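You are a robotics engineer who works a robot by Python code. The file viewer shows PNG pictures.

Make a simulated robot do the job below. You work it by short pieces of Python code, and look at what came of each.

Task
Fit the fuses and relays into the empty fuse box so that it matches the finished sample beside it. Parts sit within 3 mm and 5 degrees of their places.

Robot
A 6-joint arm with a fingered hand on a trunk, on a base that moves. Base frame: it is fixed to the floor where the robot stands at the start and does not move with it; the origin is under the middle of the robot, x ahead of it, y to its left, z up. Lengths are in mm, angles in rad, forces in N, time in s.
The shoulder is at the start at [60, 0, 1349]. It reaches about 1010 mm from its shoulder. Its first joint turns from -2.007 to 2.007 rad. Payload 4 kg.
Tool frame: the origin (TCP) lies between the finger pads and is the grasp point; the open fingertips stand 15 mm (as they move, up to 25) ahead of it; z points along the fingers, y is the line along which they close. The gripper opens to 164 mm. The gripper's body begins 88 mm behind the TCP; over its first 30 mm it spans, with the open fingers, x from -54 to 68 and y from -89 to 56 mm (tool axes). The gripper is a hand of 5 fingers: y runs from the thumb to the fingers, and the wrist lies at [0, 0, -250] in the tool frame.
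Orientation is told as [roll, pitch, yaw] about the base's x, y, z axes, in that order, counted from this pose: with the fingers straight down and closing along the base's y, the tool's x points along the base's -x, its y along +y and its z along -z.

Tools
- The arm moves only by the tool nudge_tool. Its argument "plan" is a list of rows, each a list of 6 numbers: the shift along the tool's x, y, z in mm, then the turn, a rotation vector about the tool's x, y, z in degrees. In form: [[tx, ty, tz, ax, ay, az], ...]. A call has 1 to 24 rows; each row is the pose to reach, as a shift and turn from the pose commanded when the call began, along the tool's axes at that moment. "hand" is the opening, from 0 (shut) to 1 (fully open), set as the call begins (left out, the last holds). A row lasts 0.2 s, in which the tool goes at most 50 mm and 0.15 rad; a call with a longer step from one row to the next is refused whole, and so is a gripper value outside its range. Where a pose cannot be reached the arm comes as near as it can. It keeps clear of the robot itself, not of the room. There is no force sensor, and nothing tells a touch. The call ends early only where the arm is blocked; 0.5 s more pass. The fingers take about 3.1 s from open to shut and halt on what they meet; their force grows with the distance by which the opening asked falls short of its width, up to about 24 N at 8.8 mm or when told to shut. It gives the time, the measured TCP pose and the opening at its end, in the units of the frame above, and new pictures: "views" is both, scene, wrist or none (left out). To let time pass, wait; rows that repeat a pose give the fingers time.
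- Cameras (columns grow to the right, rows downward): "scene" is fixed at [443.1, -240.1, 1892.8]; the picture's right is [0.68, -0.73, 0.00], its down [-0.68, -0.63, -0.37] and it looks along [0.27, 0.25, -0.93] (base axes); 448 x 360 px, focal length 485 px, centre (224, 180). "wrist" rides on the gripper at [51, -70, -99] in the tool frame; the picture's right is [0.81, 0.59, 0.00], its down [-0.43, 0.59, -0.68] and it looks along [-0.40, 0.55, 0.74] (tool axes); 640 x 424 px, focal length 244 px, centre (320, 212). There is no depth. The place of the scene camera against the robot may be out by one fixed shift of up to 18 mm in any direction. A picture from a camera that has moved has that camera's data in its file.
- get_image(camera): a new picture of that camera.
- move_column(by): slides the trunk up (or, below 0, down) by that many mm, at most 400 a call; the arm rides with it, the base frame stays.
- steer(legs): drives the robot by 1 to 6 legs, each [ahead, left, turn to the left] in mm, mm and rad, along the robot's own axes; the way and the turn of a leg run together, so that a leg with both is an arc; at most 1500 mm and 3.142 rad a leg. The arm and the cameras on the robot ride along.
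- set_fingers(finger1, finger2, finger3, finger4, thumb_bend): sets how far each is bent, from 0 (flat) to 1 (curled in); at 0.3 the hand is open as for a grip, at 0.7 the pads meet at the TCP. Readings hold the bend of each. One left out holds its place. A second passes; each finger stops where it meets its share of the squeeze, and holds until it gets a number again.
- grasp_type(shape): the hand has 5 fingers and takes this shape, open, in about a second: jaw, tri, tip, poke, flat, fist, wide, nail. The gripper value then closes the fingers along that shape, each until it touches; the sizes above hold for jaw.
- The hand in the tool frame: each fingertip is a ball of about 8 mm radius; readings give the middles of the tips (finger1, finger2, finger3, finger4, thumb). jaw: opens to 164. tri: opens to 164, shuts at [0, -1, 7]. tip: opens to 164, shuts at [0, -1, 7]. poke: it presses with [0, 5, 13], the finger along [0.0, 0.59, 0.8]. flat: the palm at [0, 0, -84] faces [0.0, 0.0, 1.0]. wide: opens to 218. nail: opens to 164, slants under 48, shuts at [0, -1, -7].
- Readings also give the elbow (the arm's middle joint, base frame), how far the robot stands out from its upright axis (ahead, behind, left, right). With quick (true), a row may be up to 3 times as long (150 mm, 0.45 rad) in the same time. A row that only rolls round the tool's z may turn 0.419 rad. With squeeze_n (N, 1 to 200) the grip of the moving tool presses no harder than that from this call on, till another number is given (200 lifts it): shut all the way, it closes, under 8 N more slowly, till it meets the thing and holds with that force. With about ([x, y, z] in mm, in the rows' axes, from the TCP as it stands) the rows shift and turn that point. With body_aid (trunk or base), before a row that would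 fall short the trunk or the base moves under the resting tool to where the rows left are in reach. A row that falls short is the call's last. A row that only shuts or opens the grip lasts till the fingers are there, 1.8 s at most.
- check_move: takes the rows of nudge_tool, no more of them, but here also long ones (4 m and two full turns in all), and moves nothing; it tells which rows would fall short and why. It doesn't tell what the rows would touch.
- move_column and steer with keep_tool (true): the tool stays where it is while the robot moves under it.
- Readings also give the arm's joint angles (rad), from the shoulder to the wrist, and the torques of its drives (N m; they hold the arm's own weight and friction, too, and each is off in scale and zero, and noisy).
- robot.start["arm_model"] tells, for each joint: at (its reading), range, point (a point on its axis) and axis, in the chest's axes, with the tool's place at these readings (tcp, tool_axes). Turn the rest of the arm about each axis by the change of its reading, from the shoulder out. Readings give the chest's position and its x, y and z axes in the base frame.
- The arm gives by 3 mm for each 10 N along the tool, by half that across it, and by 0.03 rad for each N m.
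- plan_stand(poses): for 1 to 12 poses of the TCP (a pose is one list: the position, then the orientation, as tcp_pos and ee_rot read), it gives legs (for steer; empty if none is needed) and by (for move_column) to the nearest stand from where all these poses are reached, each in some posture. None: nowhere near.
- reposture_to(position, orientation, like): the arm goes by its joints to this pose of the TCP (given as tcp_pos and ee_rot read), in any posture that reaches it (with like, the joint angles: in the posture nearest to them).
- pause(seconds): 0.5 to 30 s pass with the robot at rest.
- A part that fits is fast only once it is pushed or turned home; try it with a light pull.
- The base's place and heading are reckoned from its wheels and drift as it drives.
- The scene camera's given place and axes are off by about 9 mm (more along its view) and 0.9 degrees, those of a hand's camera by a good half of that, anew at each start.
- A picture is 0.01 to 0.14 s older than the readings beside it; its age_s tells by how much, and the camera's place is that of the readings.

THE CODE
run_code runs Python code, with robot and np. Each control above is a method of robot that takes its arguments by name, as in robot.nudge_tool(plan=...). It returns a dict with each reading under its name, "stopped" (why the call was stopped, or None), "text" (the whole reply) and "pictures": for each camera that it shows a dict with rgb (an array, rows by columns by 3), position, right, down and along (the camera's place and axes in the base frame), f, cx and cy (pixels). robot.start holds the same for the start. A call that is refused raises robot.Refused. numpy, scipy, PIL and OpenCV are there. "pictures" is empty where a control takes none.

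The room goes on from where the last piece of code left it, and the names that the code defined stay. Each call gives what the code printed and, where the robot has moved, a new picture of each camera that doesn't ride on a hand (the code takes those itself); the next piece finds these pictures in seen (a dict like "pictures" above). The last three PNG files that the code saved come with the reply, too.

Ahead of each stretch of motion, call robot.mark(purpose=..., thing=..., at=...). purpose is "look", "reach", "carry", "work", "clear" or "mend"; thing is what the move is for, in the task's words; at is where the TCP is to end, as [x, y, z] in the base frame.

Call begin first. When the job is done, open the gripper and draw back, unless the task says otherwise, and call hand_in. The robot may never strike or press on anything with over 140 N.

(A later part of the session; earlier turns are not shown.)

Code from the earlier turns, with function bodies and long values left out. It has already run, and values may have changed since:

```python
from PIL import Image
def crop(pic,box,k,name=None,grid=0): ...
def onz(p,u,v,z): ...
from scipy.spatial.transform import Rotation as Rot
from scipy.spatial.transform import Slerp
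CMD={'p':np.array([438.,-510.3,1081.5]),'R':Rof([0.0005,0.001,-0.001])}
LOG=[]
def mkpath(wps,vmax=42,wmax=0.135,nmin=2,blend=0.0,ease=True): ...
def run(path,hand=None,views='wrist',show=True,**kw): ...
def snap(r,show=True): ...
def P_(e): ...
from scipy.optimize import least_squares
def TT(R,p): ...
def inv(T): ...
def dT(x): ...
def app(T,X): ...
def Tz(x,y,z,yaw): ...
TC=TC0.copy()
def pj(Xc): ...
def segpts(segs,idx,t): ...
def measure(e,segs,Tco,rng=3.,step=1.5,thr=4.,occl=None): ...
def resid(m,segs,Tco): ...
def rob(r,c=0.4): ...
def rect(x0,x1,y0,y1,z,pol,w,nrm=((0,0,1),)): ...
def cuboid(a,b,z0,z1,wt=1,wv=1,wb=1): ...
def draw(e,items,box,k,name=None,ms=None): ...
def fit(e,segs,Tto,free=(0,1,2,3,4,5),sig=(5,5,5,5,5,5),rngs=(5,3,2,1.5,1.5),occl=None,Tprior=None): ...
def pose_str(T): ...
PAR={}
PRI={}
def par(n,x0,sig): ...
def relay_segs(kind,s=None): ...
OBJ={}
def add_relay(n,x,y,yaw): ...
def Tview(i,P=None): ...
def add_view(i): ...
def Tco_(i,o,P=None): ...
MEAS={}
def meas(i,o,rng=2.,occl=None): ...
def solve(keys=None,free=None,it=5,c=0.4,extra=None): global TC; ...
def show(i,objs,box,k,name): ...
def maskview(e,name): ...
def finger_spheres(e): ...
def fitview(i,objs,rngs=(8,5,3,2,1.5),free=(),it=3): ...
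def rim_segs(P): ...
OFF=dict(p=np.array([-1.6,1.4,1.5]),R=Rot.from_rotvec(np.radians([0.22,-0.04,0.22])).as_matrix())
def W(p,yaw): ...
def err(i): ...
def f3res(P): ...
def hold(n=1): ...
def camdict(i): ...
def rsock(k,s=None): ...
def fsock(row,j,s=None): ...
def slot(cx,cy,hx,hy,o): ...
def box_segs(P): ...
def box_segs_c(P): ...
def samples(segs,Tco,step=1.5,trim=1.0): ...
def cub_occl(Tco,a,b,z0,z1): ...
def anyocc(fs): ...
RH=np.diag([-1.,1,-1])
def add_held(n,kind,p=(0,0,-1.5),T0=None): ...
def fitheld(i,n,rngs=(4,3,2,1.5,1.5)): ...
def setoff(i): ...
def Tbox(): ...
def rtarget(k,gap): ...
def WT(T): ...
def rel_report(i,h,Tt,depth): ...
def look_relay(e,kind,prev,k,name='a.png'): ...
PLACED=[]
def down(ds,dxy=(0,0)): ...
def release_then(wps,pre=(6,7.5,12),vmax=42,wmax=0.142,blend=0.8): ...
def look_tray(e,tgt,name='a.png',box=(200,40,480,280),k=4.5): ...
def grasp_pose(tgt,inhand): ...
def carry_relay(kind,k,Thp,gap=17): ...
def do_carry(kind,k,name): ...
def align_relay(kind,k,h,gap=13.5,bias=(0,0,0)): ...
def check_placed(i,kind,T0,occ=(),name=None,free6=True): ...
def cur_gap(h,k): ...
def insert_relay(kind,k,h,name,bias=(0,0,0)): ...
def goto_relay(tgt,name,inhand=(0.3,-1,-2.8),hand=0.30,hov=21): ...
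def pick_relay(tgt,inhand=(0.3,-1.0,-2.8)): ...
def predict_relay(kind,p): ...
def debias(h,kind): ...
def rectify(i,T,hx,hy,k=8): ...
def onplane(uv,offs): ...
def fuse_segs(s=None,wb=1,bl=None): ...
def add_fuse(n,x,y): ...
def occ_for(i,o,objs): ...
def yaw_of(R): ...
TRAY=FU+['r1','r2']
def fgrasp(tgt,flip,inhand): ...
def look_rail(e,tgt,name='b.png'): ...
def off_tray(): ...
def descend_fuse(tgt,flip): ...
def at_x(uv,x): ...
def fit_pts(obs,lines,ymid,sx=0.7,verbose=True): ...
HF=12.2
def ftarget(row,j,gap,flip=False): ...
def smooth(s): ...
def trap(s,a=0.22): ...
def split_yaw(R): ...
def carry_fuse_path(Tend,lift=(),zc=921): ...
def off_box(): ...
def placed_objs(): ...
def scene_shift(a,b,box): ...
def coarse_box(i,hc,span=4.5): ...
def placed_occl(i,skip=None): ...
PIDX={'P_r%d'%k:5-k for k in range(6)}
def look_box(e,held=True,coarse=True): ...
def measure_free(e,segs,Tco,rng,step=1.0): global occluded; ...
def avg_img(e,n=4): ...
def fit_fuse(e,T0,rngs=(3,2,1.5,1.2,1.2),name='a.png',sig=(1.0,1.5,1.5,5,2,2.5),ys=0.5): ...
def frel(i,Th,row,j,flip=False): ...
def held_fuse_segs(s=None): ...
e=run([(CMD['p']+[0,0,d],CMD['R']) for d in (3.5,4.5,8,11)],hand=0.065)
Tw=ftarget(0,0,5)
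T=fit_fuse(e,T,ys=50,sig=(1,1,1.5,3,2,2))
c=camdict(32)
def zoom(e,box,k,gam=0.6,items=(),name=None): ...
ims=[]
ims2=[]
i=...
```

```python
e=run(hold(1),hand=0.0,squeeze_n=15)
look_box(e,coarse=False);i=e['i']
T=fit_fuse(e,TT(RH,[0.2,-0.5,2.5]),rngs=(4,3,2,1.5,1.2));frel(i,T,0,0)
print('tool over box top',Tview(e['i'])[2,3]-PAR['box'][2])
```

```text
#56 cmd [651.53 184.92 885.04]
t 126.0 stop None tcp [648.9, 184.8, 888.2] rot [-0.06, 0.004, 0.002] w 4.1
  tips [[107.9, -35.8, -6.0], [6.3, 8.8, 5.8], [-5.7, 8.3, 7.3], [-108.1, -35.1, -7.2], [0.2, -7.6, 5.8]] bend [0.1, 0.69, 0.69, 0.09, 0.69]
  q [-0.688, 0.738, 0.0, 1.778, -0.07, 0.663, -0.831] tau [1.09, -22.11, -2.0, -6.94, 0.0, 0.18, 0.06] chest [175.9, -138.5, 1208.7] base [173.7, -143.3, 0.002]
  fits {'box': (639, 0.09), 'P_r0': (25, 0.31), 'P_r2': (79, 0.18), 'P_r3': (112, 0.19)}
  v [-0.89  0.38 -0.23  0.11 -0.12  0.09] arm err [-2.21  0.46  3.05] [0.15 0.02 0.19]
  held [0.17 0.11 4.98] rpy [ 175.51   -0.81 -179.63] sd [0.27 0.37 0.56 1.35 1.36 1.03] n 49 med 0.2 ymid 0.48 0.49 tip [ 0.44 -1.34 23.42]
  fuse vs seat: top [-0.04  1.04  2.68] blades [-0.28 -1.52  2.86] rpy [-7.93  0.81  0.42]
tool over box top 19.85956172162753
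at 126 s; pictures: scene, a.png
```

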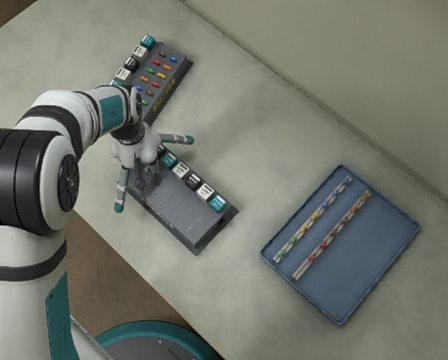

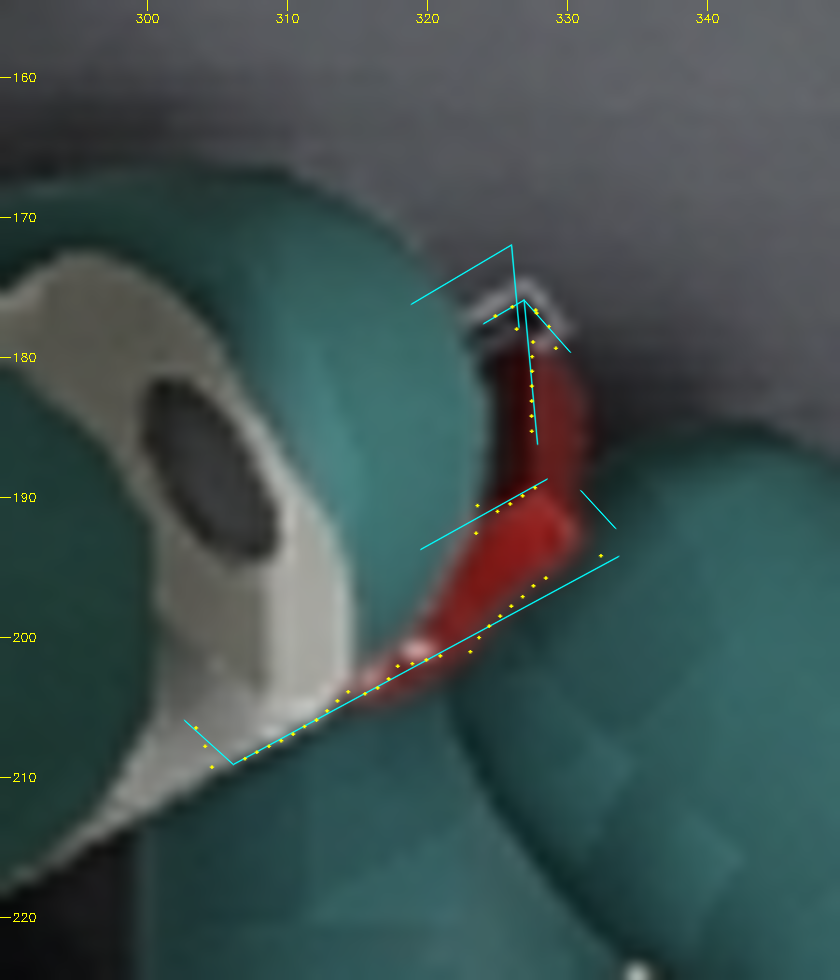

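```python
e=run(down([2.5,5,7,9]))
look_box(e,coarse=False);i=e['i'];avg_img(e)
print('tool over box top',Tview(e['i'])[2,3]-PAR['box'][2])
def seat_overlay(e,row,j,flip=False,gaps=(0,),name='a.png',box=(296,165,342,220)):
    i=e['i'];avg_img(e);cols=[(0,255,0),(0,255,255),(255,255,0)]
    a=zoom(e,box,14,gam=0.75);b=zoom(e,box,14,gam=0.75,items=[(fuse_segs(),inv(Tview(i)@TC)@ftarget(row,j,g,flip),c) for g,c in zip(gaps,cols)])
    Image.fromarray(np.hstack([a,b])).save(name)
seat_overlay(e,0,0,gaps=(0,3))
```

```text
#57 cmd [651.53 184.92 876.04]
t 127.1 stop None tcp [648.1, 185.5, 882.9] rot [-0.058, 0.002, 0.003] w 4.5
  tips [[90.7, -30.5, 4.4], [6.1, 6.4, 6.1], [-6.3, 7.1, 6.9], [-92.4, -29.4, 2.9], [-0.2, -8.4, 4.8]] bend [0.26, 0.7, 0.7, 0.23, 0.69]
  q [-0.689, 0.752, 0.0, 1.773, -0.072, 0.654, -0.827] tau [0.24, -17.51, -2.16, -6.4, 0.01, 0.0, 0.07] chest [175.1, -141.6, 1209.0] base [173.7, -143.3, 0.002]
  fits {'box': (657, 0.1), 'P_r0': (24, 0.27), 'P_r2': (83, 0.18), 'P_r3': (98, 0.15)}
  v [-0.02  0.37 -1.27  0.13 -0.12 -0.04] arm err [-2.39  1.11  6.68] [ 0.2  -0.1   0.18]
tool over box top 14.486893531525652
at 127 s; pictures: scene, a.png
```

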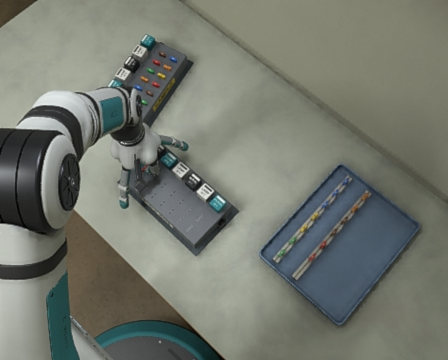

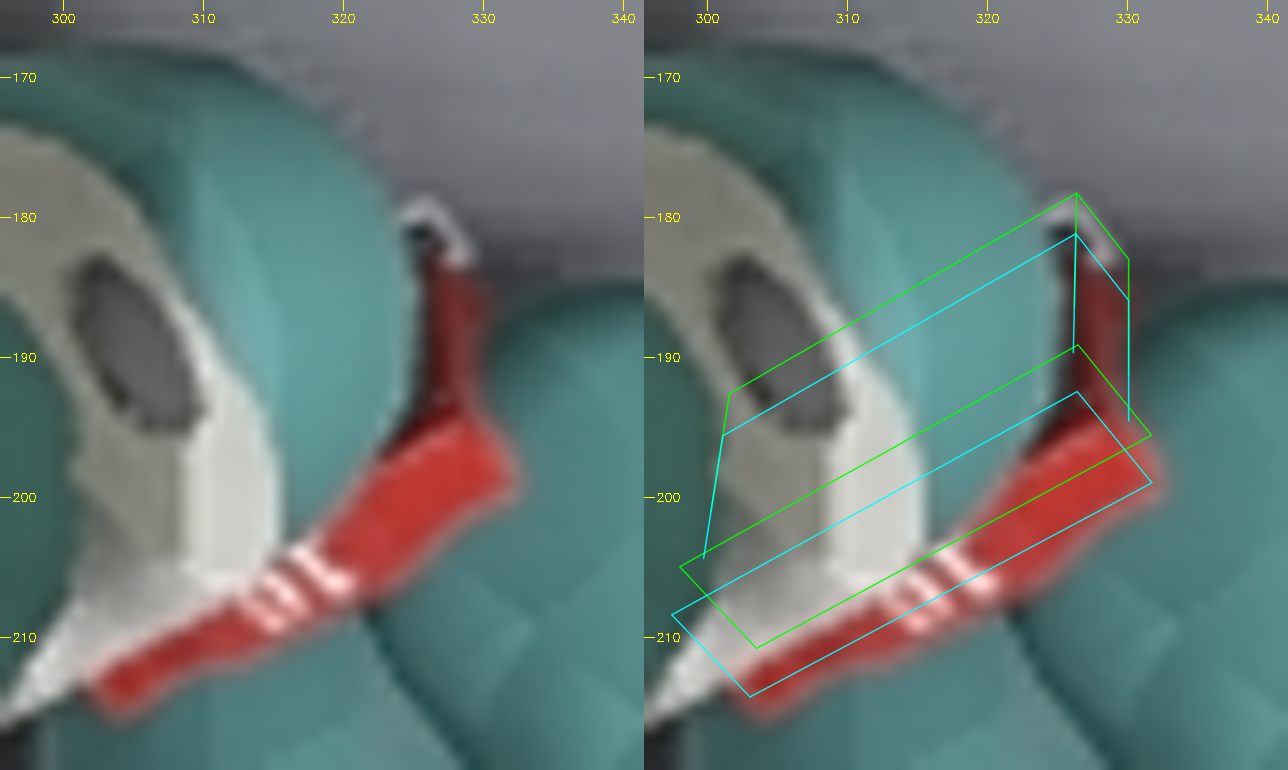

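```python
off_box();OFF['p']=np.array([-2.2,0.5,3.3]);OFF['R']=Rot.from_rotvec(np.radians([0.1,0.0,0.18])).as_matrix()
def press_pose(row,j,flip,gap,clear,yoff=8.8):
    return ftarget(row,j,gap,flip)@inv(TT(RH,[0,yoff,14.5+clear]))
pt,Rt=WT(press_pose(0,0,False,4.2,3.0));p0,R_0=CMD['p'].copy(),CMD['R'].copy()
sl=Slerp([0,1],Rot.from_matrix([R_0,Rt]))
H=pt[2]-p0[2];print(H)
path=[(p0+[0,0,3.5],R_0),(p0+[0,0,4.5],R_0),(p0+[0,0,13],R_0),(p0+[0,0,H-1],sl([0.4]).as_matrix()[0]),(np.r_[(p0+(pt-p0)*0.5)[:2],pt[2]+0.5],Rt),(pt,Rt)]
e=run(path,hand=0.07,squeeze_n=200)
look_box(e);i=e['i'];print('tool over box top',Tview(i)[2,3]-PAR['box'][2],pose_str(inv(Tview(i))@ftarget(0,0,4.2)))
seat_overlay(e,0,0,gaps=(0,4),box=(306,160,352,215))
```

```text
22.790778951652896
#58 cmd [651.27 174.85 898.83]
t 128.7 stop None tcp [647.6, 175.2, 902.5] rot [-0.001, 0.002, -0.012] w 11.7
  tips [[108.5, -35.0, -7.4], [8.5, 11.4, 5.8], [-8.2, 11.1, 7.8], [-112.5, -35.9, -9.9], [0.0, -12.5, 6.6]] bend [0.08, 0.67, 0.67, 0.0, 0.67]
  q [-0.654, 0.677, 0.0, 1.841, 0.002, 0.623, -0.906] tau [0.31, -20.47, -1.84, -7.05, -0.04, 0.28, 0.05] chest [175.6, -141.2, 1208.9] base [173.8, -143.3, 0.002]
  fits {'box': (671, 0.1), 'P_r0': (40, 0.15), 'P_r2': (41, 0.18), 'P_r3': (95, 0.22), 'P_r4': (12, 0.05)}
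  v [-0.29  0.1  -0.29  0.13 -0.08  0.03] arm err [-2.16  1.31  4.2 ] [-0.09  0.    0.1 ]
tool over box top 34.803618158964014 [ 0.04  8.05 18.38] rpy [-179.81    0.    179.92]
at 129 s; pictures: scene, a.png
```

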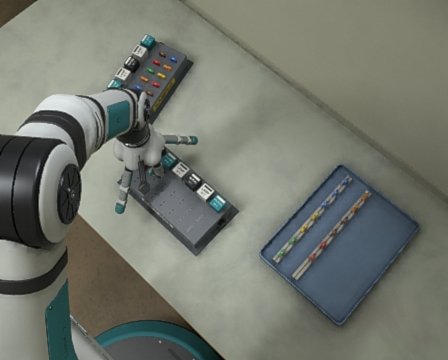

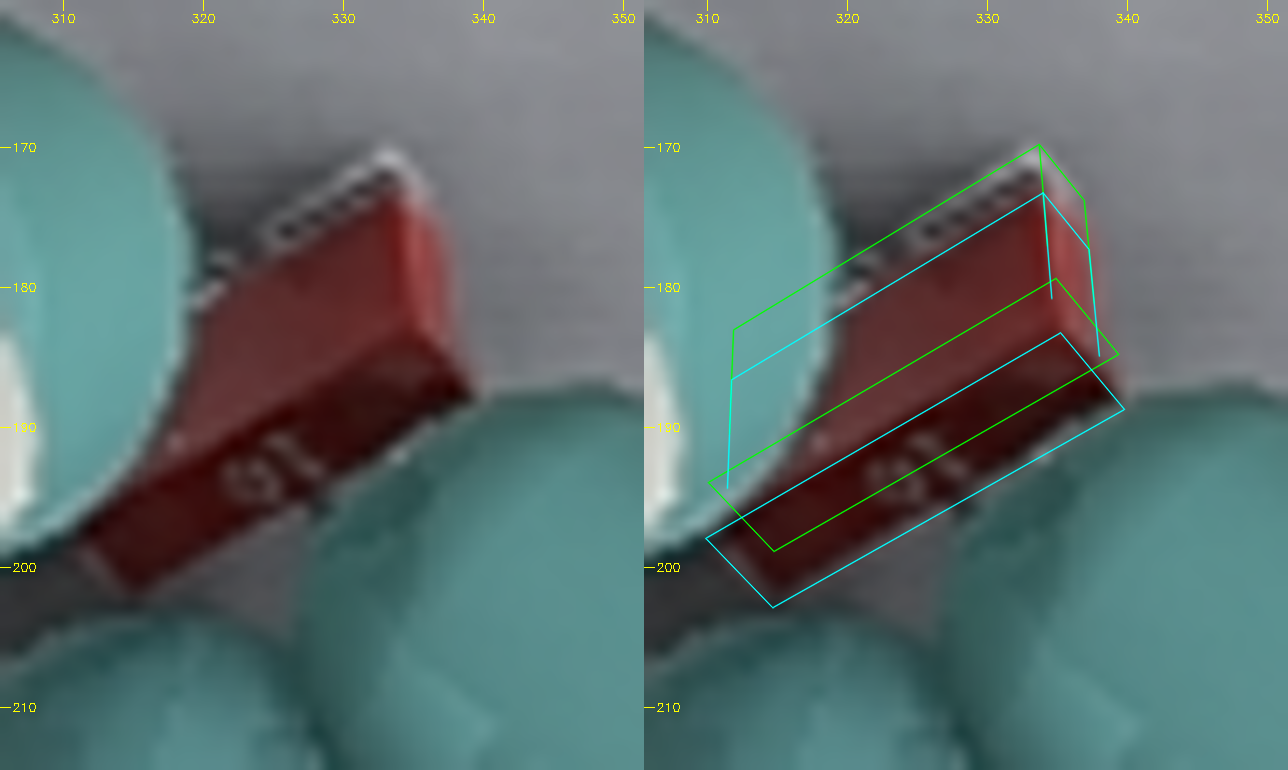

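```python
e=run([(CMD['p']+[0,-1.8*s,-d],CMD['R']) for s,d in ((1,2.5),(1,6.5),(1,10),(1,13),(1,15))])
look_box(e,coarse=False);i=e['i'];print('tool over box top',Tview(i)[2,3]-PAR['box'][2],pose_str(inv(Tview(i))@ftarget(0,0,0)))
seat_overlay(e,0,0,gaps=(0,3),box=(306,165,352,220))
```

```text
#59 cmd [651.27 173.05 883.83]
t 130.2 stop None tcp [648.1, 175.6, 892.7] rot [0.006, 0.0, -0.012] w 11.5
  tips [[110.0, -34.8, -7.4], [7.4, 8.1, 6.0], [-7.2, 8.2, 6.9], [-112.5, -35.9, -9.9], [0.0, -12.5, 6.6]] bend [0.03, 0.69, 0.69, 0.0, 0.67]
  q [-0.649, 0.698, 0.0, 1.84, 0.009, 0.597, -0.916] tau [2.26, -13.61, -1.22, -2.2, -0.09, 0.3, 0.1] chest [174.7, -140.2, 1208.6] base [173.7, -143.3, 0.002]
  fits {'box': (443, 0.12), 'P_r0': (38, 0.45), 'P_r2': (19, 0.76), 'P_r3': (64, 0.19)}
  v [ 0.22  0.54  0.01  0.2   0.12 -0.08] arm err [-4.46  2.47  9.07] [ 0.26 -0.08  0.19]
tool over box top 24.674138991739824 [-2.25  8.62 12.5 ] rpy [ 179.84   -0.08 -179.99]
at 130 s; pictures: scene, a.png
```

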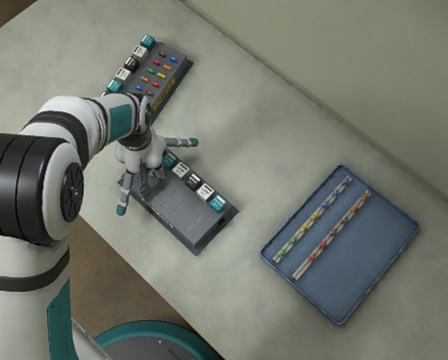

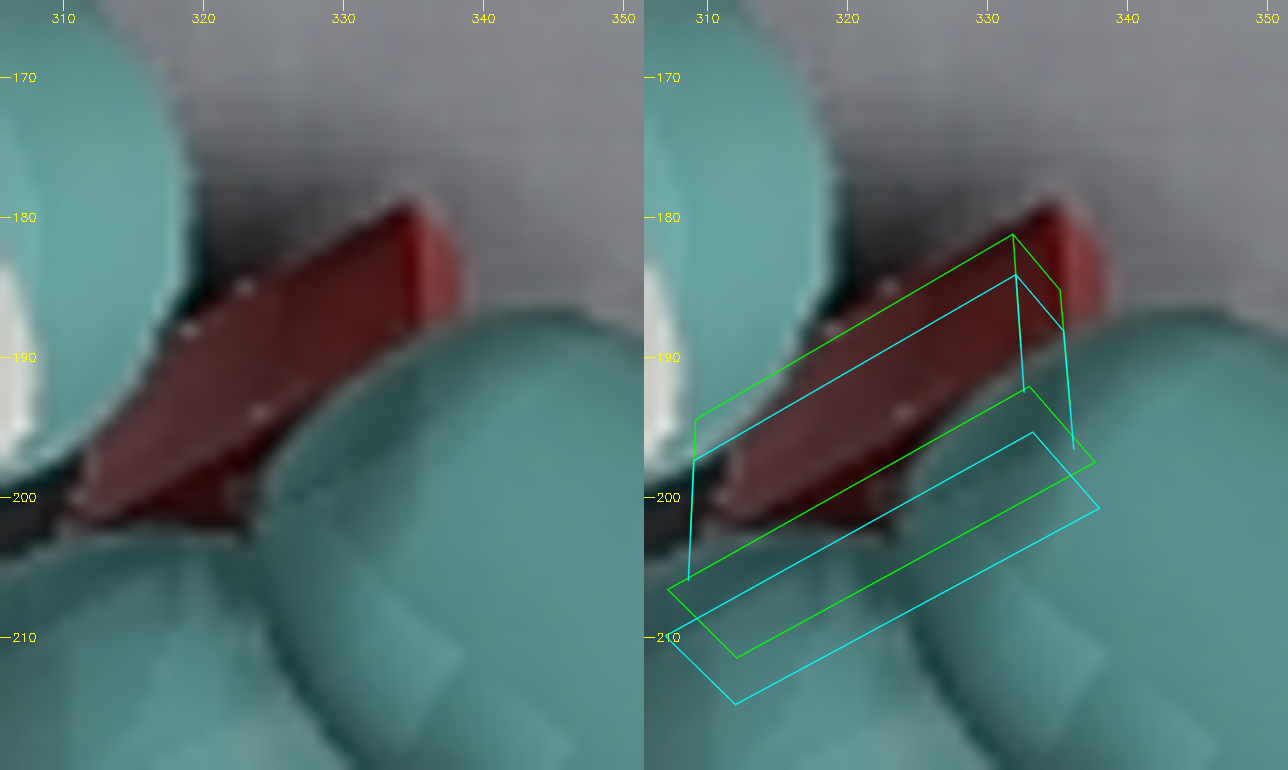

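```python
look_box(LOG[59]);i=59;print('tool over box top',Tview(i)[2,3]-PAR['box'][2],pose_str(inv(Tview(i))@ftarget(0,0,0)))
seat_overlay(LOG[59],0,0,gaps=(0,2),box=(306,165,352,220))
def fuse_gap(e,row,j,flip,g0=0.5,part=False):
    """height of a fuse over its seat, x and y being fixed by the slot"""
    i=e['i'];avg_img(e);a,b,t,a2,b2,h=PAR['fs']
    segs=[((-a2,-b2,-h),(-1,-b2,-h),None,0,None,1),((-a2,-b2,-h),(-a2,b2,-h),None,0,None,1),((-a2,-b2,-h),(-a2,-b2,-5),None,0,None,1),((0,-b,0),(7,-b,0),None,0,None,1)]
    C=inv(Tview(i)@TC)@ftarget(row,j,0,flip);x=np.array([0,0,g0])
    for rg in (2.5,1.5,1.2):
        m=measure_free(e,segs,C@TT(np.eye(3),x),rg)
        x=least_squares(lambda x:np.r_[rob(resid(m,segs,C@TT(np.eye(3),x)),max(.35,rg/4))/.5,x[:2]/0.15],x).x
    return x
print(fuse_gap(LOG[59],0,0,False),fuse_gap(LOG[58],0,0,False,3.7))
```

```text
fits {'box': (695, 0.1), 'P_r0': (40, 0.15), 'P_r2': (36, 0.15), 'P_r3': (104, 0.17)}
  v [-2.16  0.49 -0.12  0.12 -0.03 -0.03] arm err [-2.09  2.39  9.22] [ 0.34 -0.23  0.14]
tool over box top 24.819073514616548 [ 0.17  8.66 12.65] rpy [179.76  -0.23 179.96]
[ 0.03 -0.01 -0.82] [-0.03  0.03  3.61]
at 130 s; pictures: a.png
```

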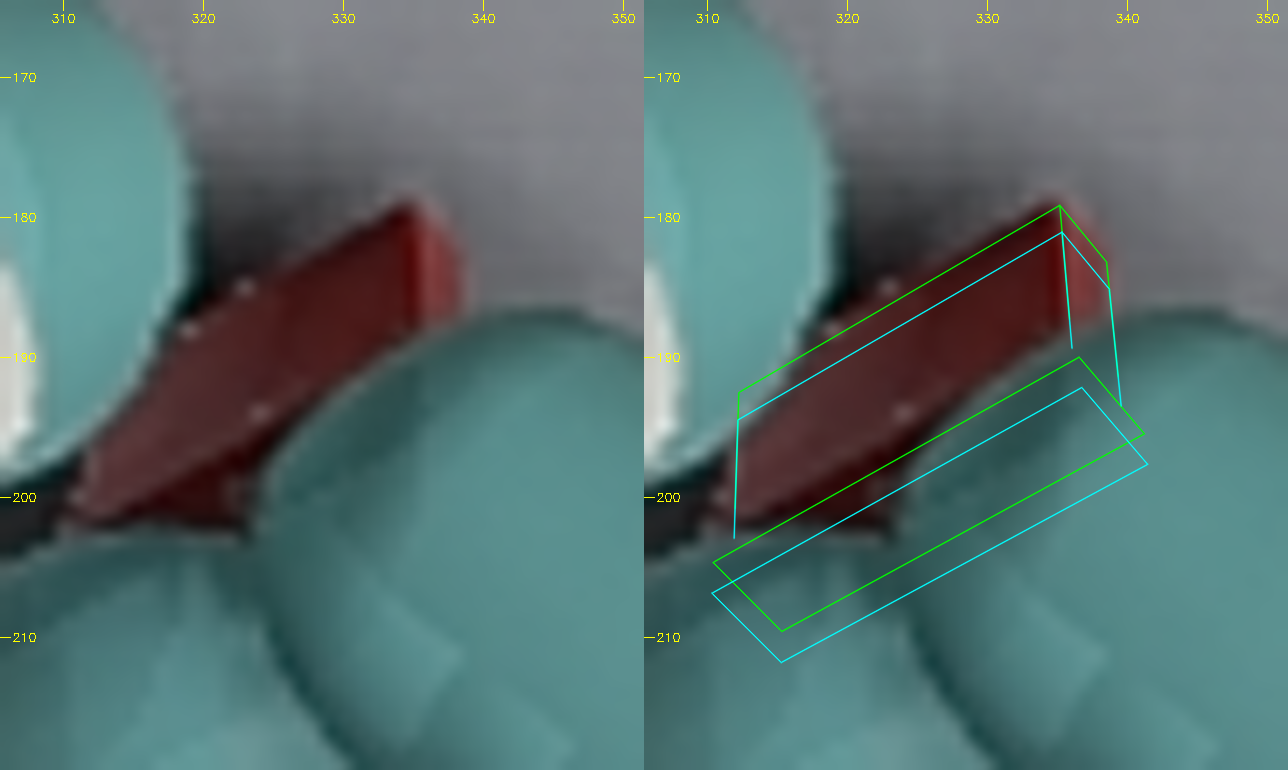

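```python
robot.mark(purpose='clear',thing='red fuse',at=[648,175,905])
e=run([(CMD['p']+[0,0,d],CMD['R']) for d in (5,12,18)])
look_box(e);i=e['i']
def fit_placed(e,row,j,flip,g0=0,name='a.png'):
    i=e['i'];avg_img(e);Ts=ftarget(row,j,0,flip);C=inv(Tview(i)@TC)@Ts;x=np.array([0,0,g0,0,0,0.]);segs=fuse_segs();sig=np.array([.3,.25,3,6,3,2])
    mk=lambda x:Tz(0,0,-HF,0)@dT(x)@Tz(0,0,HF,0)
    for rg in (3,2,1.5,1.2):
        m=measure(e,segs,C@mk(x),rg,step=1,thr=2.5)
        s=least_squares(lambda x:np.r_[rob(resid(m,segs,C@mk(x)),max(.35,rg/4))/.5,x/sig],x);x=s.x
    print('  placed: base',x[:3],'rot',x[3:],'top',app(mk(x),[0,0,0]),'sd',np.sqrt(np.diag(np.linalg.inv(s.jac.T@s.jac))),len(m['t']))
    if name:
        uv=pj(app(C,[0,0,-4])).astype(int);b=(uv[0]-25,uv[1]-25,uv[0]+25,uv[1]+25)
        Image.fromarray(np.hstack([zoom(e,b,13,.75),zoom(e,b,13,.75,[(segs,C,(0,255,0))])])).save(name)
    return x
fit_placed(e,0,0,False);
```

```text
#60 cmd [651.27 173.05 901.83]
t 131.3 stop None tcp [647.8, 172.4, 905.8] rot [-0.003, 0.002, -0.012] w 12.7
  tips [[110.0, -34.8, -7.4], [7.9, 11.6, 7.3], [-8.2, 12.4, 6.4], [-112.5, -35.9, -9.9], [0.0, -12.5, 6.6]] bend [0.03, 0.67, 0.67, 0.0, 0.67]
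  q [-0.651, 0.668, 0.0, 1.85, 0.002, 0.623, -0.908] tau [0.14, -19.79, -1.53, -7.59, -0.12, 0.2, 0.16] chest [177.0, -140.0, 1208.7] base [173.8, -143.3, 0.002]
  fits {'box': (693, 0.1), 'P_r0': (40, 0.13), 'P_r2': (31, 0.16), 'P_r3': (90, 0.21), 'P_r4': (38, 0.17)}
  v [-0.74  0.08  0.71  0.06 -0.03  0.04] arm err [-2.93  0.21  3.48] [-0.13 -0.07  0.1 ]
  placed: base [-0.02  0.02 -0.53] rot [ 1.19  0.13 -0.15] top [ 0.01 -0.23 -0.54] sd [0.2  0.23 0.47 0.99 1.11 0.96] 59
at 131 s; pictures: scene, a.png
```

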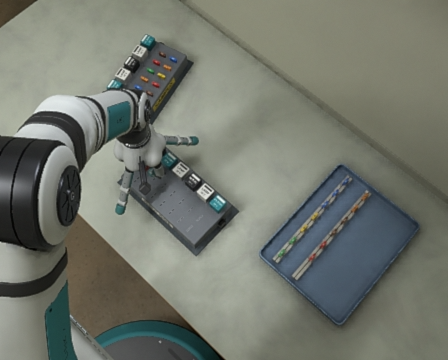

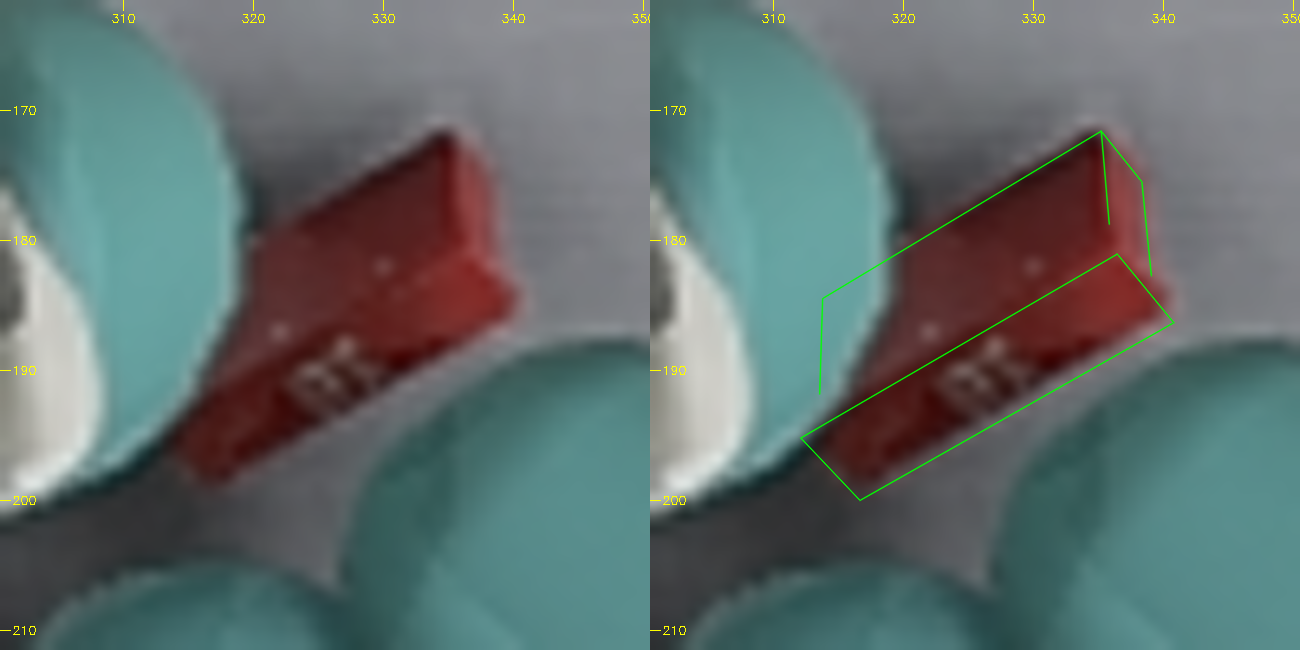

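```python
HF=11.9
def add_placed_fuse(row,j):
    x,y,_=fsock(row,j);n='P_f%d%d'%(row,j);PLACED.append((Tz(x,y,HF,0),10.6,3.6,-HF));PIDX[n]=len(PLACED)-1
    OBJ[n]=dict(blocks=['box'],T=lambda P:Tz(*P['box'])@Tz(x,y,HF,0),segs=lambda P:[(s[0],s[1],s[2],s[3],s[4],s[5]*0.6) for s in fuse_segs(P['fs'])])
add_placed_fuse(0,0)
FIN=np.array([0.,-0.5,1.9]);HOPEN=0.11
def goto_fuse(tgt,flip,name,lift=()):
    off_tray();OFF['p']=np.array([-2.4,1.4,2.3]);p0,R_0=CMD['p'].copy(),CMD['R'].copy()
    ph,Rh=WT(fgrasp(tgt,flip,(0,FIN[1],44)));pe,_=WT(fgrasp(tgt,flip,(0,FIN[1],19)))
    robot.mark(purpose='reach',thing=name,at=[round(float(v)) for v in fgrasp(tgt,flip,FIN)[:3,3]])
    head=[(p0+[0,0,d],R_0) for d in lift]
    if head: CMD['p']=head[-1][0].copy()
    u=ph-p0;u[2]=0;L=np.linalg.norm(u);u/=L
    try: body=mkpath([(np.r_[p0[:2],919],None),(np.r_[(ph-u*80)[:2],917],Rh),(ph,Rh)],vmax=44,blend=0.5)
    finally: CMD['p']=p0
    path=head+body+[(ph+(pe-ph)*s,Rh) for s in (0.5,0.85,1.0)]
    e=run(path,hand=HOPEN);print(len(path));return look_rail(e,tgt)
def coarse_rail(i):
    best=None
    for dx in np.arange(-4.5,4.6,1.5):
        for dy in (-3,-1.5,0,1.5,3):
            PAR['v%d'%i][:]=[dx,dy,0,0,0,0];sc=0
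            for o in TRAY:
                T=Tco_(i,o)
                if o[0]=='f' and np.linalg.norm(T[:3,3])>230: continue
                m=measure(LOG[i],OBJ[o]['segs'](PAR),T,1.5,step=2.5)
                if m is not None and len(m['t']): r=resid(m,OBJ[o]['segs'](PAR),T)/m['w'];sc+=(m['w']*np.exp(-0.5*(r/0.8)**2)).sum()
            if best is None or sc>best[0]: best=(sc,dx,dy)
    PAR['v%d'%i][:]=[best[1],best[2],0,0,0,0]
def look_rail(e,tgt,name='b.png'):
    i=e['i'];add_view(i);PRI['v%d'%i][1][:]=[2,2,1.2,.12,.12,.12];coarse_rail(i)
    for rg in (3,2.5,1.5,1.5):
        for o in TRAY: meas(i,o,rg,occ_for(i,o,TRAY))
        solve([(i,o) for o in TRAY],free=['v%d'%i],c=max(.4,rg/4),it=3,extra={})
    q={o:(len(MEAS[(i,o)]['t']),round(float(np.median(np.abs(resid(MEAS[(i,o)],OBJ[o]['segs'](PAR),Tco_(i,o))/MEAS[(i,o)]['w']))),2)) for o in TRAY if (i,o) in MEAS}
    print('  fits',q);print('  v',PAR['v%d'%i],'arm err',*err(i));print('  target in tool',pose_str(inv(Tview(i))@OBJ[tgt]['T'](PAR)))
    if name: show(i,TRAY,(240,110,420,250),6,name)
    return q.get(tgt,(0,9))
print(goto_fuse('f1_4',False,'blue fuse'))
```

```text
#61 cmd [ 868.54 -167.38  866.5 ]
t 134.8 stop None tcp [865.2, -167.5, 868.3] rot [-0.003, 0.002, -0.012] w 18.9
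  tips [[110.0, -34.8, -7.4], [9.2, 13.1, 6.1], [-10.2, 13.3, 5.9], [-112.5, -35.9, -9.9], [0.8, -16.5, 6.3]] bend [0.03, 0.66, 0.66, 0.0, 0.65]
  q [0.04, 0.974, 0.0, 1.372, 0.0, 0.796, -1.599] tau [0.37, -25.98, -2.16, -8.09, 0.04, -0.06, 0.04] chest [177.9, -141.4, 1208.0] base [173.7, -143.3, 0.002]
15
  fits {'f1_1': (18, 0.33), 'f1_2': (117, 0.11), 'f1_3': (86, 0.15), 'f1_4': (47, 0.13), 'f1_5': (45, 0.28), 'f1_6': (11, 0.15), 'f2_3': (108, 0.21), 'f2_4': (72, 0.17), 'f2_6': (15, 0.22), 'r1': (91, 0.07), 'r2': (105, 0.51)}
  v [-0.55  0.86 -0.12 -0.15  0.09  0.02] arm err [-2.06  0.72  1.85] [0.06 0.14 0.02]
  target in tool [ 0.32  0.17 18.55] rpy [179.99   0.09 179.82]
(47, 0.13)
at 135 s; pictures: scene, b.png
```

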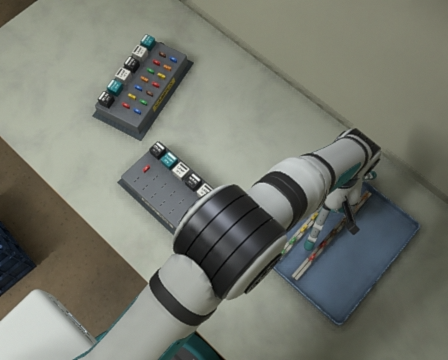

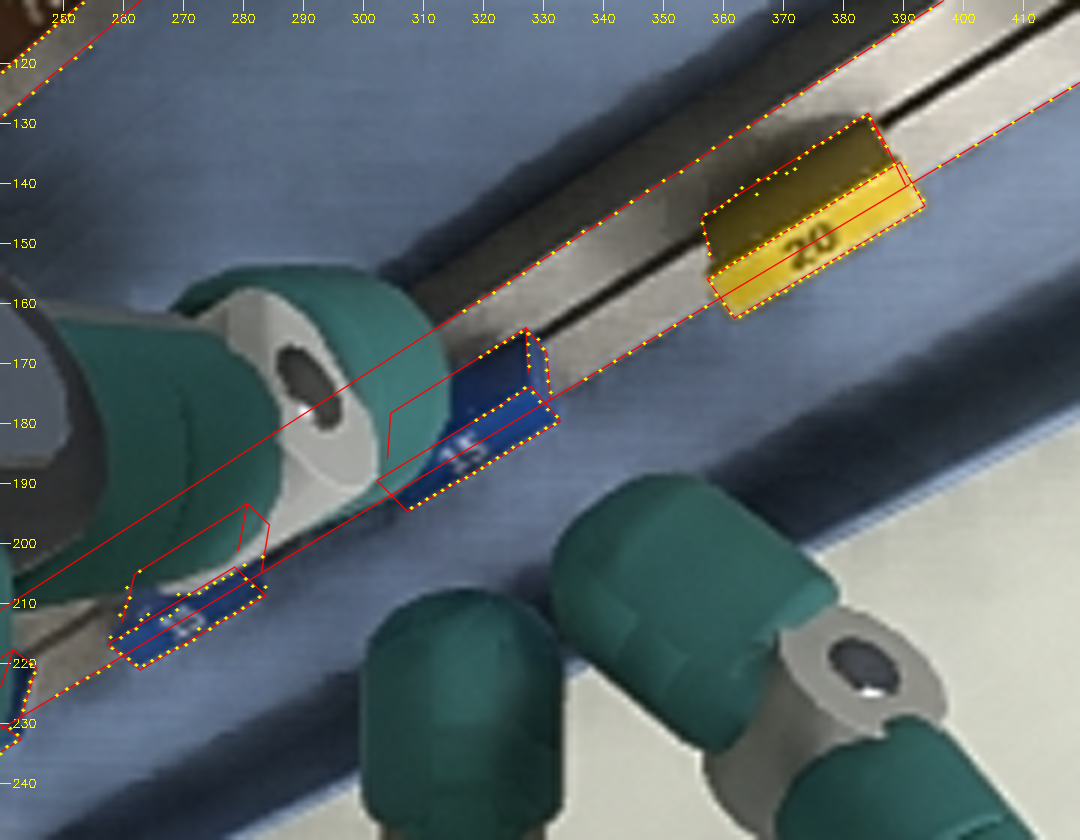

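```python
def grip_fuse(tgt,flip,sq=12):
    e=descend_fuse(tgt,flip);q=look_rail(e,tgt,None);D=inv(Tview(e['i']))@OBJ[tgt]['T'](PAR)
    if q[1]>0.5 or np.abs(D[:3,3]-FIN).max()>1.8:
        print('NOT GRIPPING');show(e['i'],TRAY,(240,110,420,250),6,'b.png');return None
    e=run(hold(1),hand=0.0,squeeze_n=sq);TRAY.remove(tgt);avg_img(e)
    T=TT(RH,D[:3,3]);b=(296,165,342,222)
    Image.fromarray(np.hstack([zoom(e,b,13,.75),zoom(e,b,13,.75,[(fuse_segs(),inv(TC)@T,(0,255,0))])])).save('a.png')
    return T
Tpre=grip_fuse('f1_4',False)
```

```text
fits {'f1_2': (132, 0.15), 'f1_3': (96, 0.13), 'f1_4': (70, 0.17), 'f1_5': (74, 0.25), 'f2_3': (125, 0.27), 'f2_4': (67, 0.29), 'f2_5': (6, 0.48), 'f2_6': (25, 0.33), 'r1': (87, 0.09), 'r2': (122, 0.32)}
  v [-0.53  0.49 -0.35 -0.07  0.02  0.15] arm err [-3.33  1.71  2.3 ] [ 0.04  0.27 -0.15]
  target in tool [-1.29 -1.47  2.34] rpy [-179.98    0.13  179.84]
#63 cmd [ 868.2  -166.71  849.85]
t 137.4 stop None tcp [864.6, -164.4, 853.2] rot [-0.001, 0.002, -0.012] w 4.1
  tips [[104.6, -34.2, -3.0], [6.7, 5.6, 5.8], [-6.1, 6.2, 6.3], [-104.3, -33.6, -3.2], [0.1, -8.4, 5.0]] bend [0.14, 0.7, 0.7, 0.13, 0.68]
  q [0.038, 1.002, 0.0, 1.368, 0.0, 0.771, -1.597] tau [1.66, -25.85, -2.0, -8.11, -0.12, 0.03, 0.15] chest [177.8, -141.3, 1208.0] base [173.8, -143.3, 0.002]
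at 137 s; pictures: scene, a.png
```

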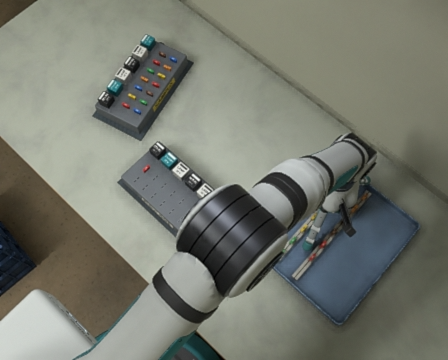

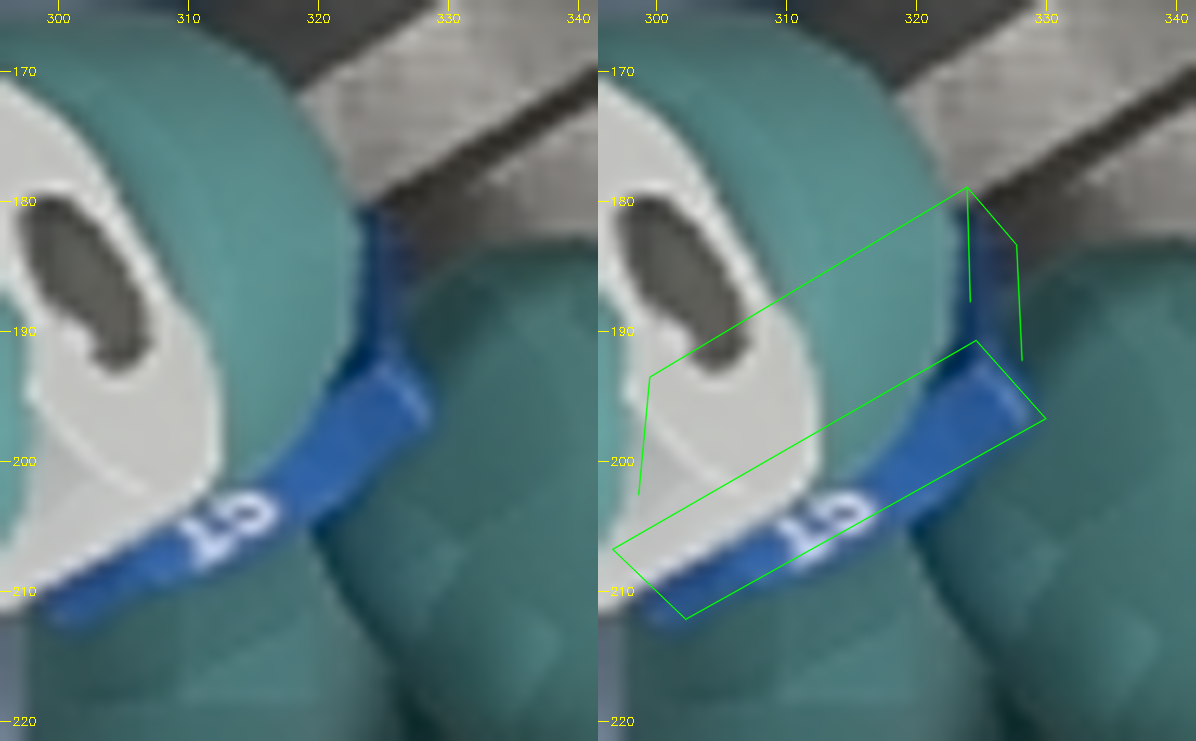

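```python
r=robot.set_fingers(finger1=0.0,finger4=0.0);e=snap(r);avg_img(e);b=(296,165,342,222)
Image.fromarray(np.hstack([zoom(e,b,13,.75),zoom(e,b,13,.75,[(fuse_segs(),inv(TC)@Tpre,(0,255,0))])])).save('a.png');print(r['shape'])
```

```text
#64 cmd [ 868.2  -166.71  849.85]
t 138.7 stop None tcp [864.7, -164.4, 853.3] rot [-0.001, 0.002, -0.012] w 97.2
  tips [[107.5, -35.7, -7.2], [6.7, 5.6, 5.8], [-6.1, 6.2, 6.3], [-107.5, -34.7, -5.8], [0.1, -8.4, 5.0]] bend [0.09, 0.7, 0.7, 0.09, 0.68]
  q [0.038, 1.002, 0.0, 1.368, 0.0, 0.771, -1.597] tau [1.35, -25.6, -2.41, -8.34, -0.16, 0.05, 0.01] chest [177.9, -141.3, 1208.0] base [173.7, -143.3, 0.002]
fingers
at 139 s; pictures: scene, a.png
```

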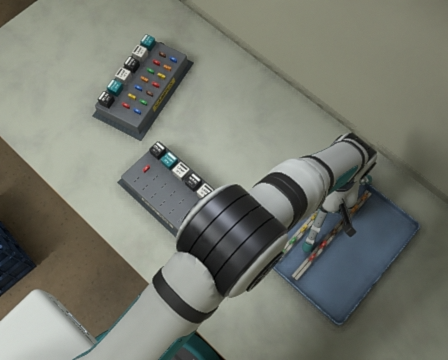

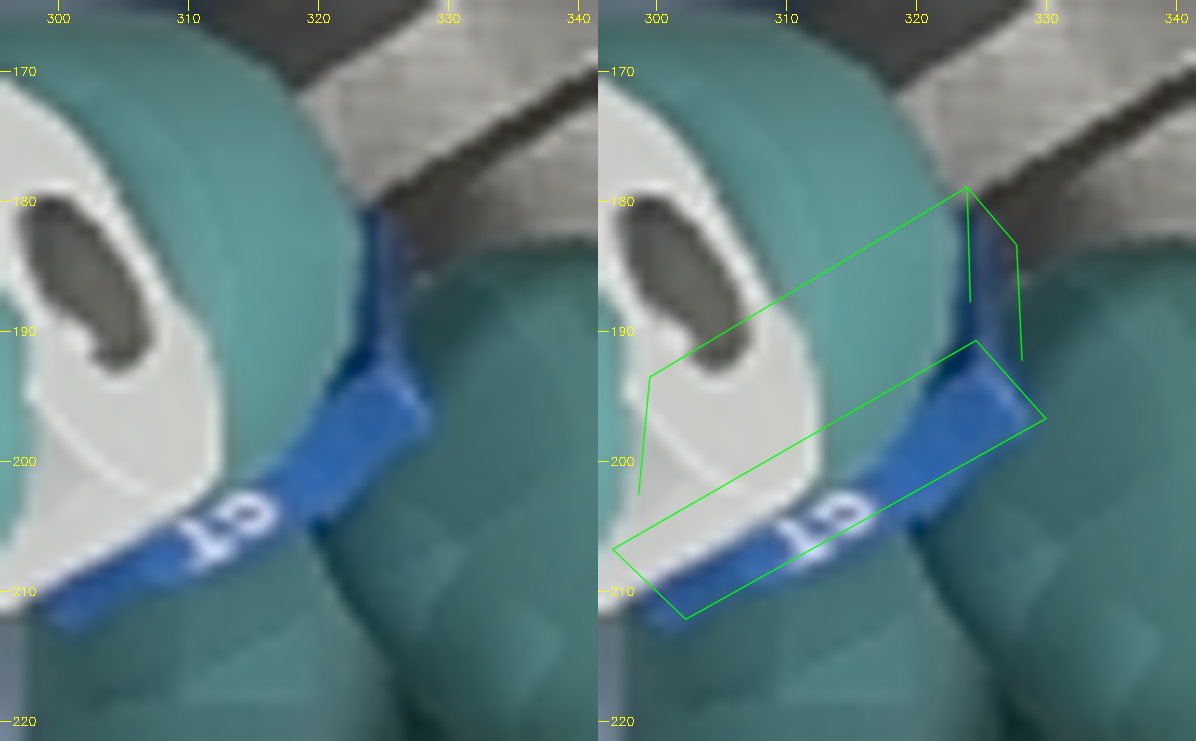

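```python
def carry_fuse(row,j,flip,Th,name,gap=17):
    off_box();T=ftarget(row,j,0,flip)@inv(Th);robot.mark(purpose='carry',thing=name,at=[round(float(v)) for v in T[:3,3]])
    path=carry_fuse_path(ftarget(row,j,gap,flip)@inv(Th),lift=(6,18))
    e=run(path);look_box(e);return e
THF=TT(RH,Tpre[:3,3]+[0,0.1,-1.2])
e=carry_fuse(1,6,True,THF,'blue fuse',gap=19)
show(e['i'],['box']+placed_objs(),(100,0,540,300),3,'b.png')
T=fit_fuse(e,THF);frel(e['i'],T,1,6,True);
```

```text
#65 cmd [619.12  14.58 896.68]
t 144.0 stop None tcp [615.1, 16.1, 900.4] rot [0.002, -0.001, 3.129] w 108.4
  tips [[118.1, -39.0, -16.3], [6.7, 5.6, 5.8], [-6.1, 6.2, 6.3], [-113.7, -36.4, -11.2], [0.1, -8.4, 5.0]] bend [0.0, 0.7, 0.7, 0.0, 0.68]
  q [-0.389, 0.499, 0.0, 2.201, -0.005, 0.442, 1.976] tau [1.37, -16.09, -1.99, -5.46, 0.1, 0.0, -0.03] chest [176.0, -140.9, 1208.6] base [173.7, -143.3, 0.002]
  fits {'box': (669, 0.11), 'P_r4': (85, 0.27), 'P_r5': (68, 0.05)}
  v [ 0.35 -0.02 -1.04  0.13  0.06  0.08] arm err [-3.01  1.06  3.82] [-0.06  0.13  0.24]
  held [-1.93 -1.15  1.31] rpy [ 178.05   -1.24 -179.16] sd [0.33 0.37 0.53 1.67 1.5  1.2 ] n 52 med 0.29 ymid -1.25 0.04 tip [-1.52 -1.77 19.8 ]
  fuse vs seat: top [ 1.15 -0.03 19.05] blades [ 0.78 -0.61 19.07] rpy [-1.84  1.12 -0.85]
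at 144 s; pictures: scene, b.png, a.png
```

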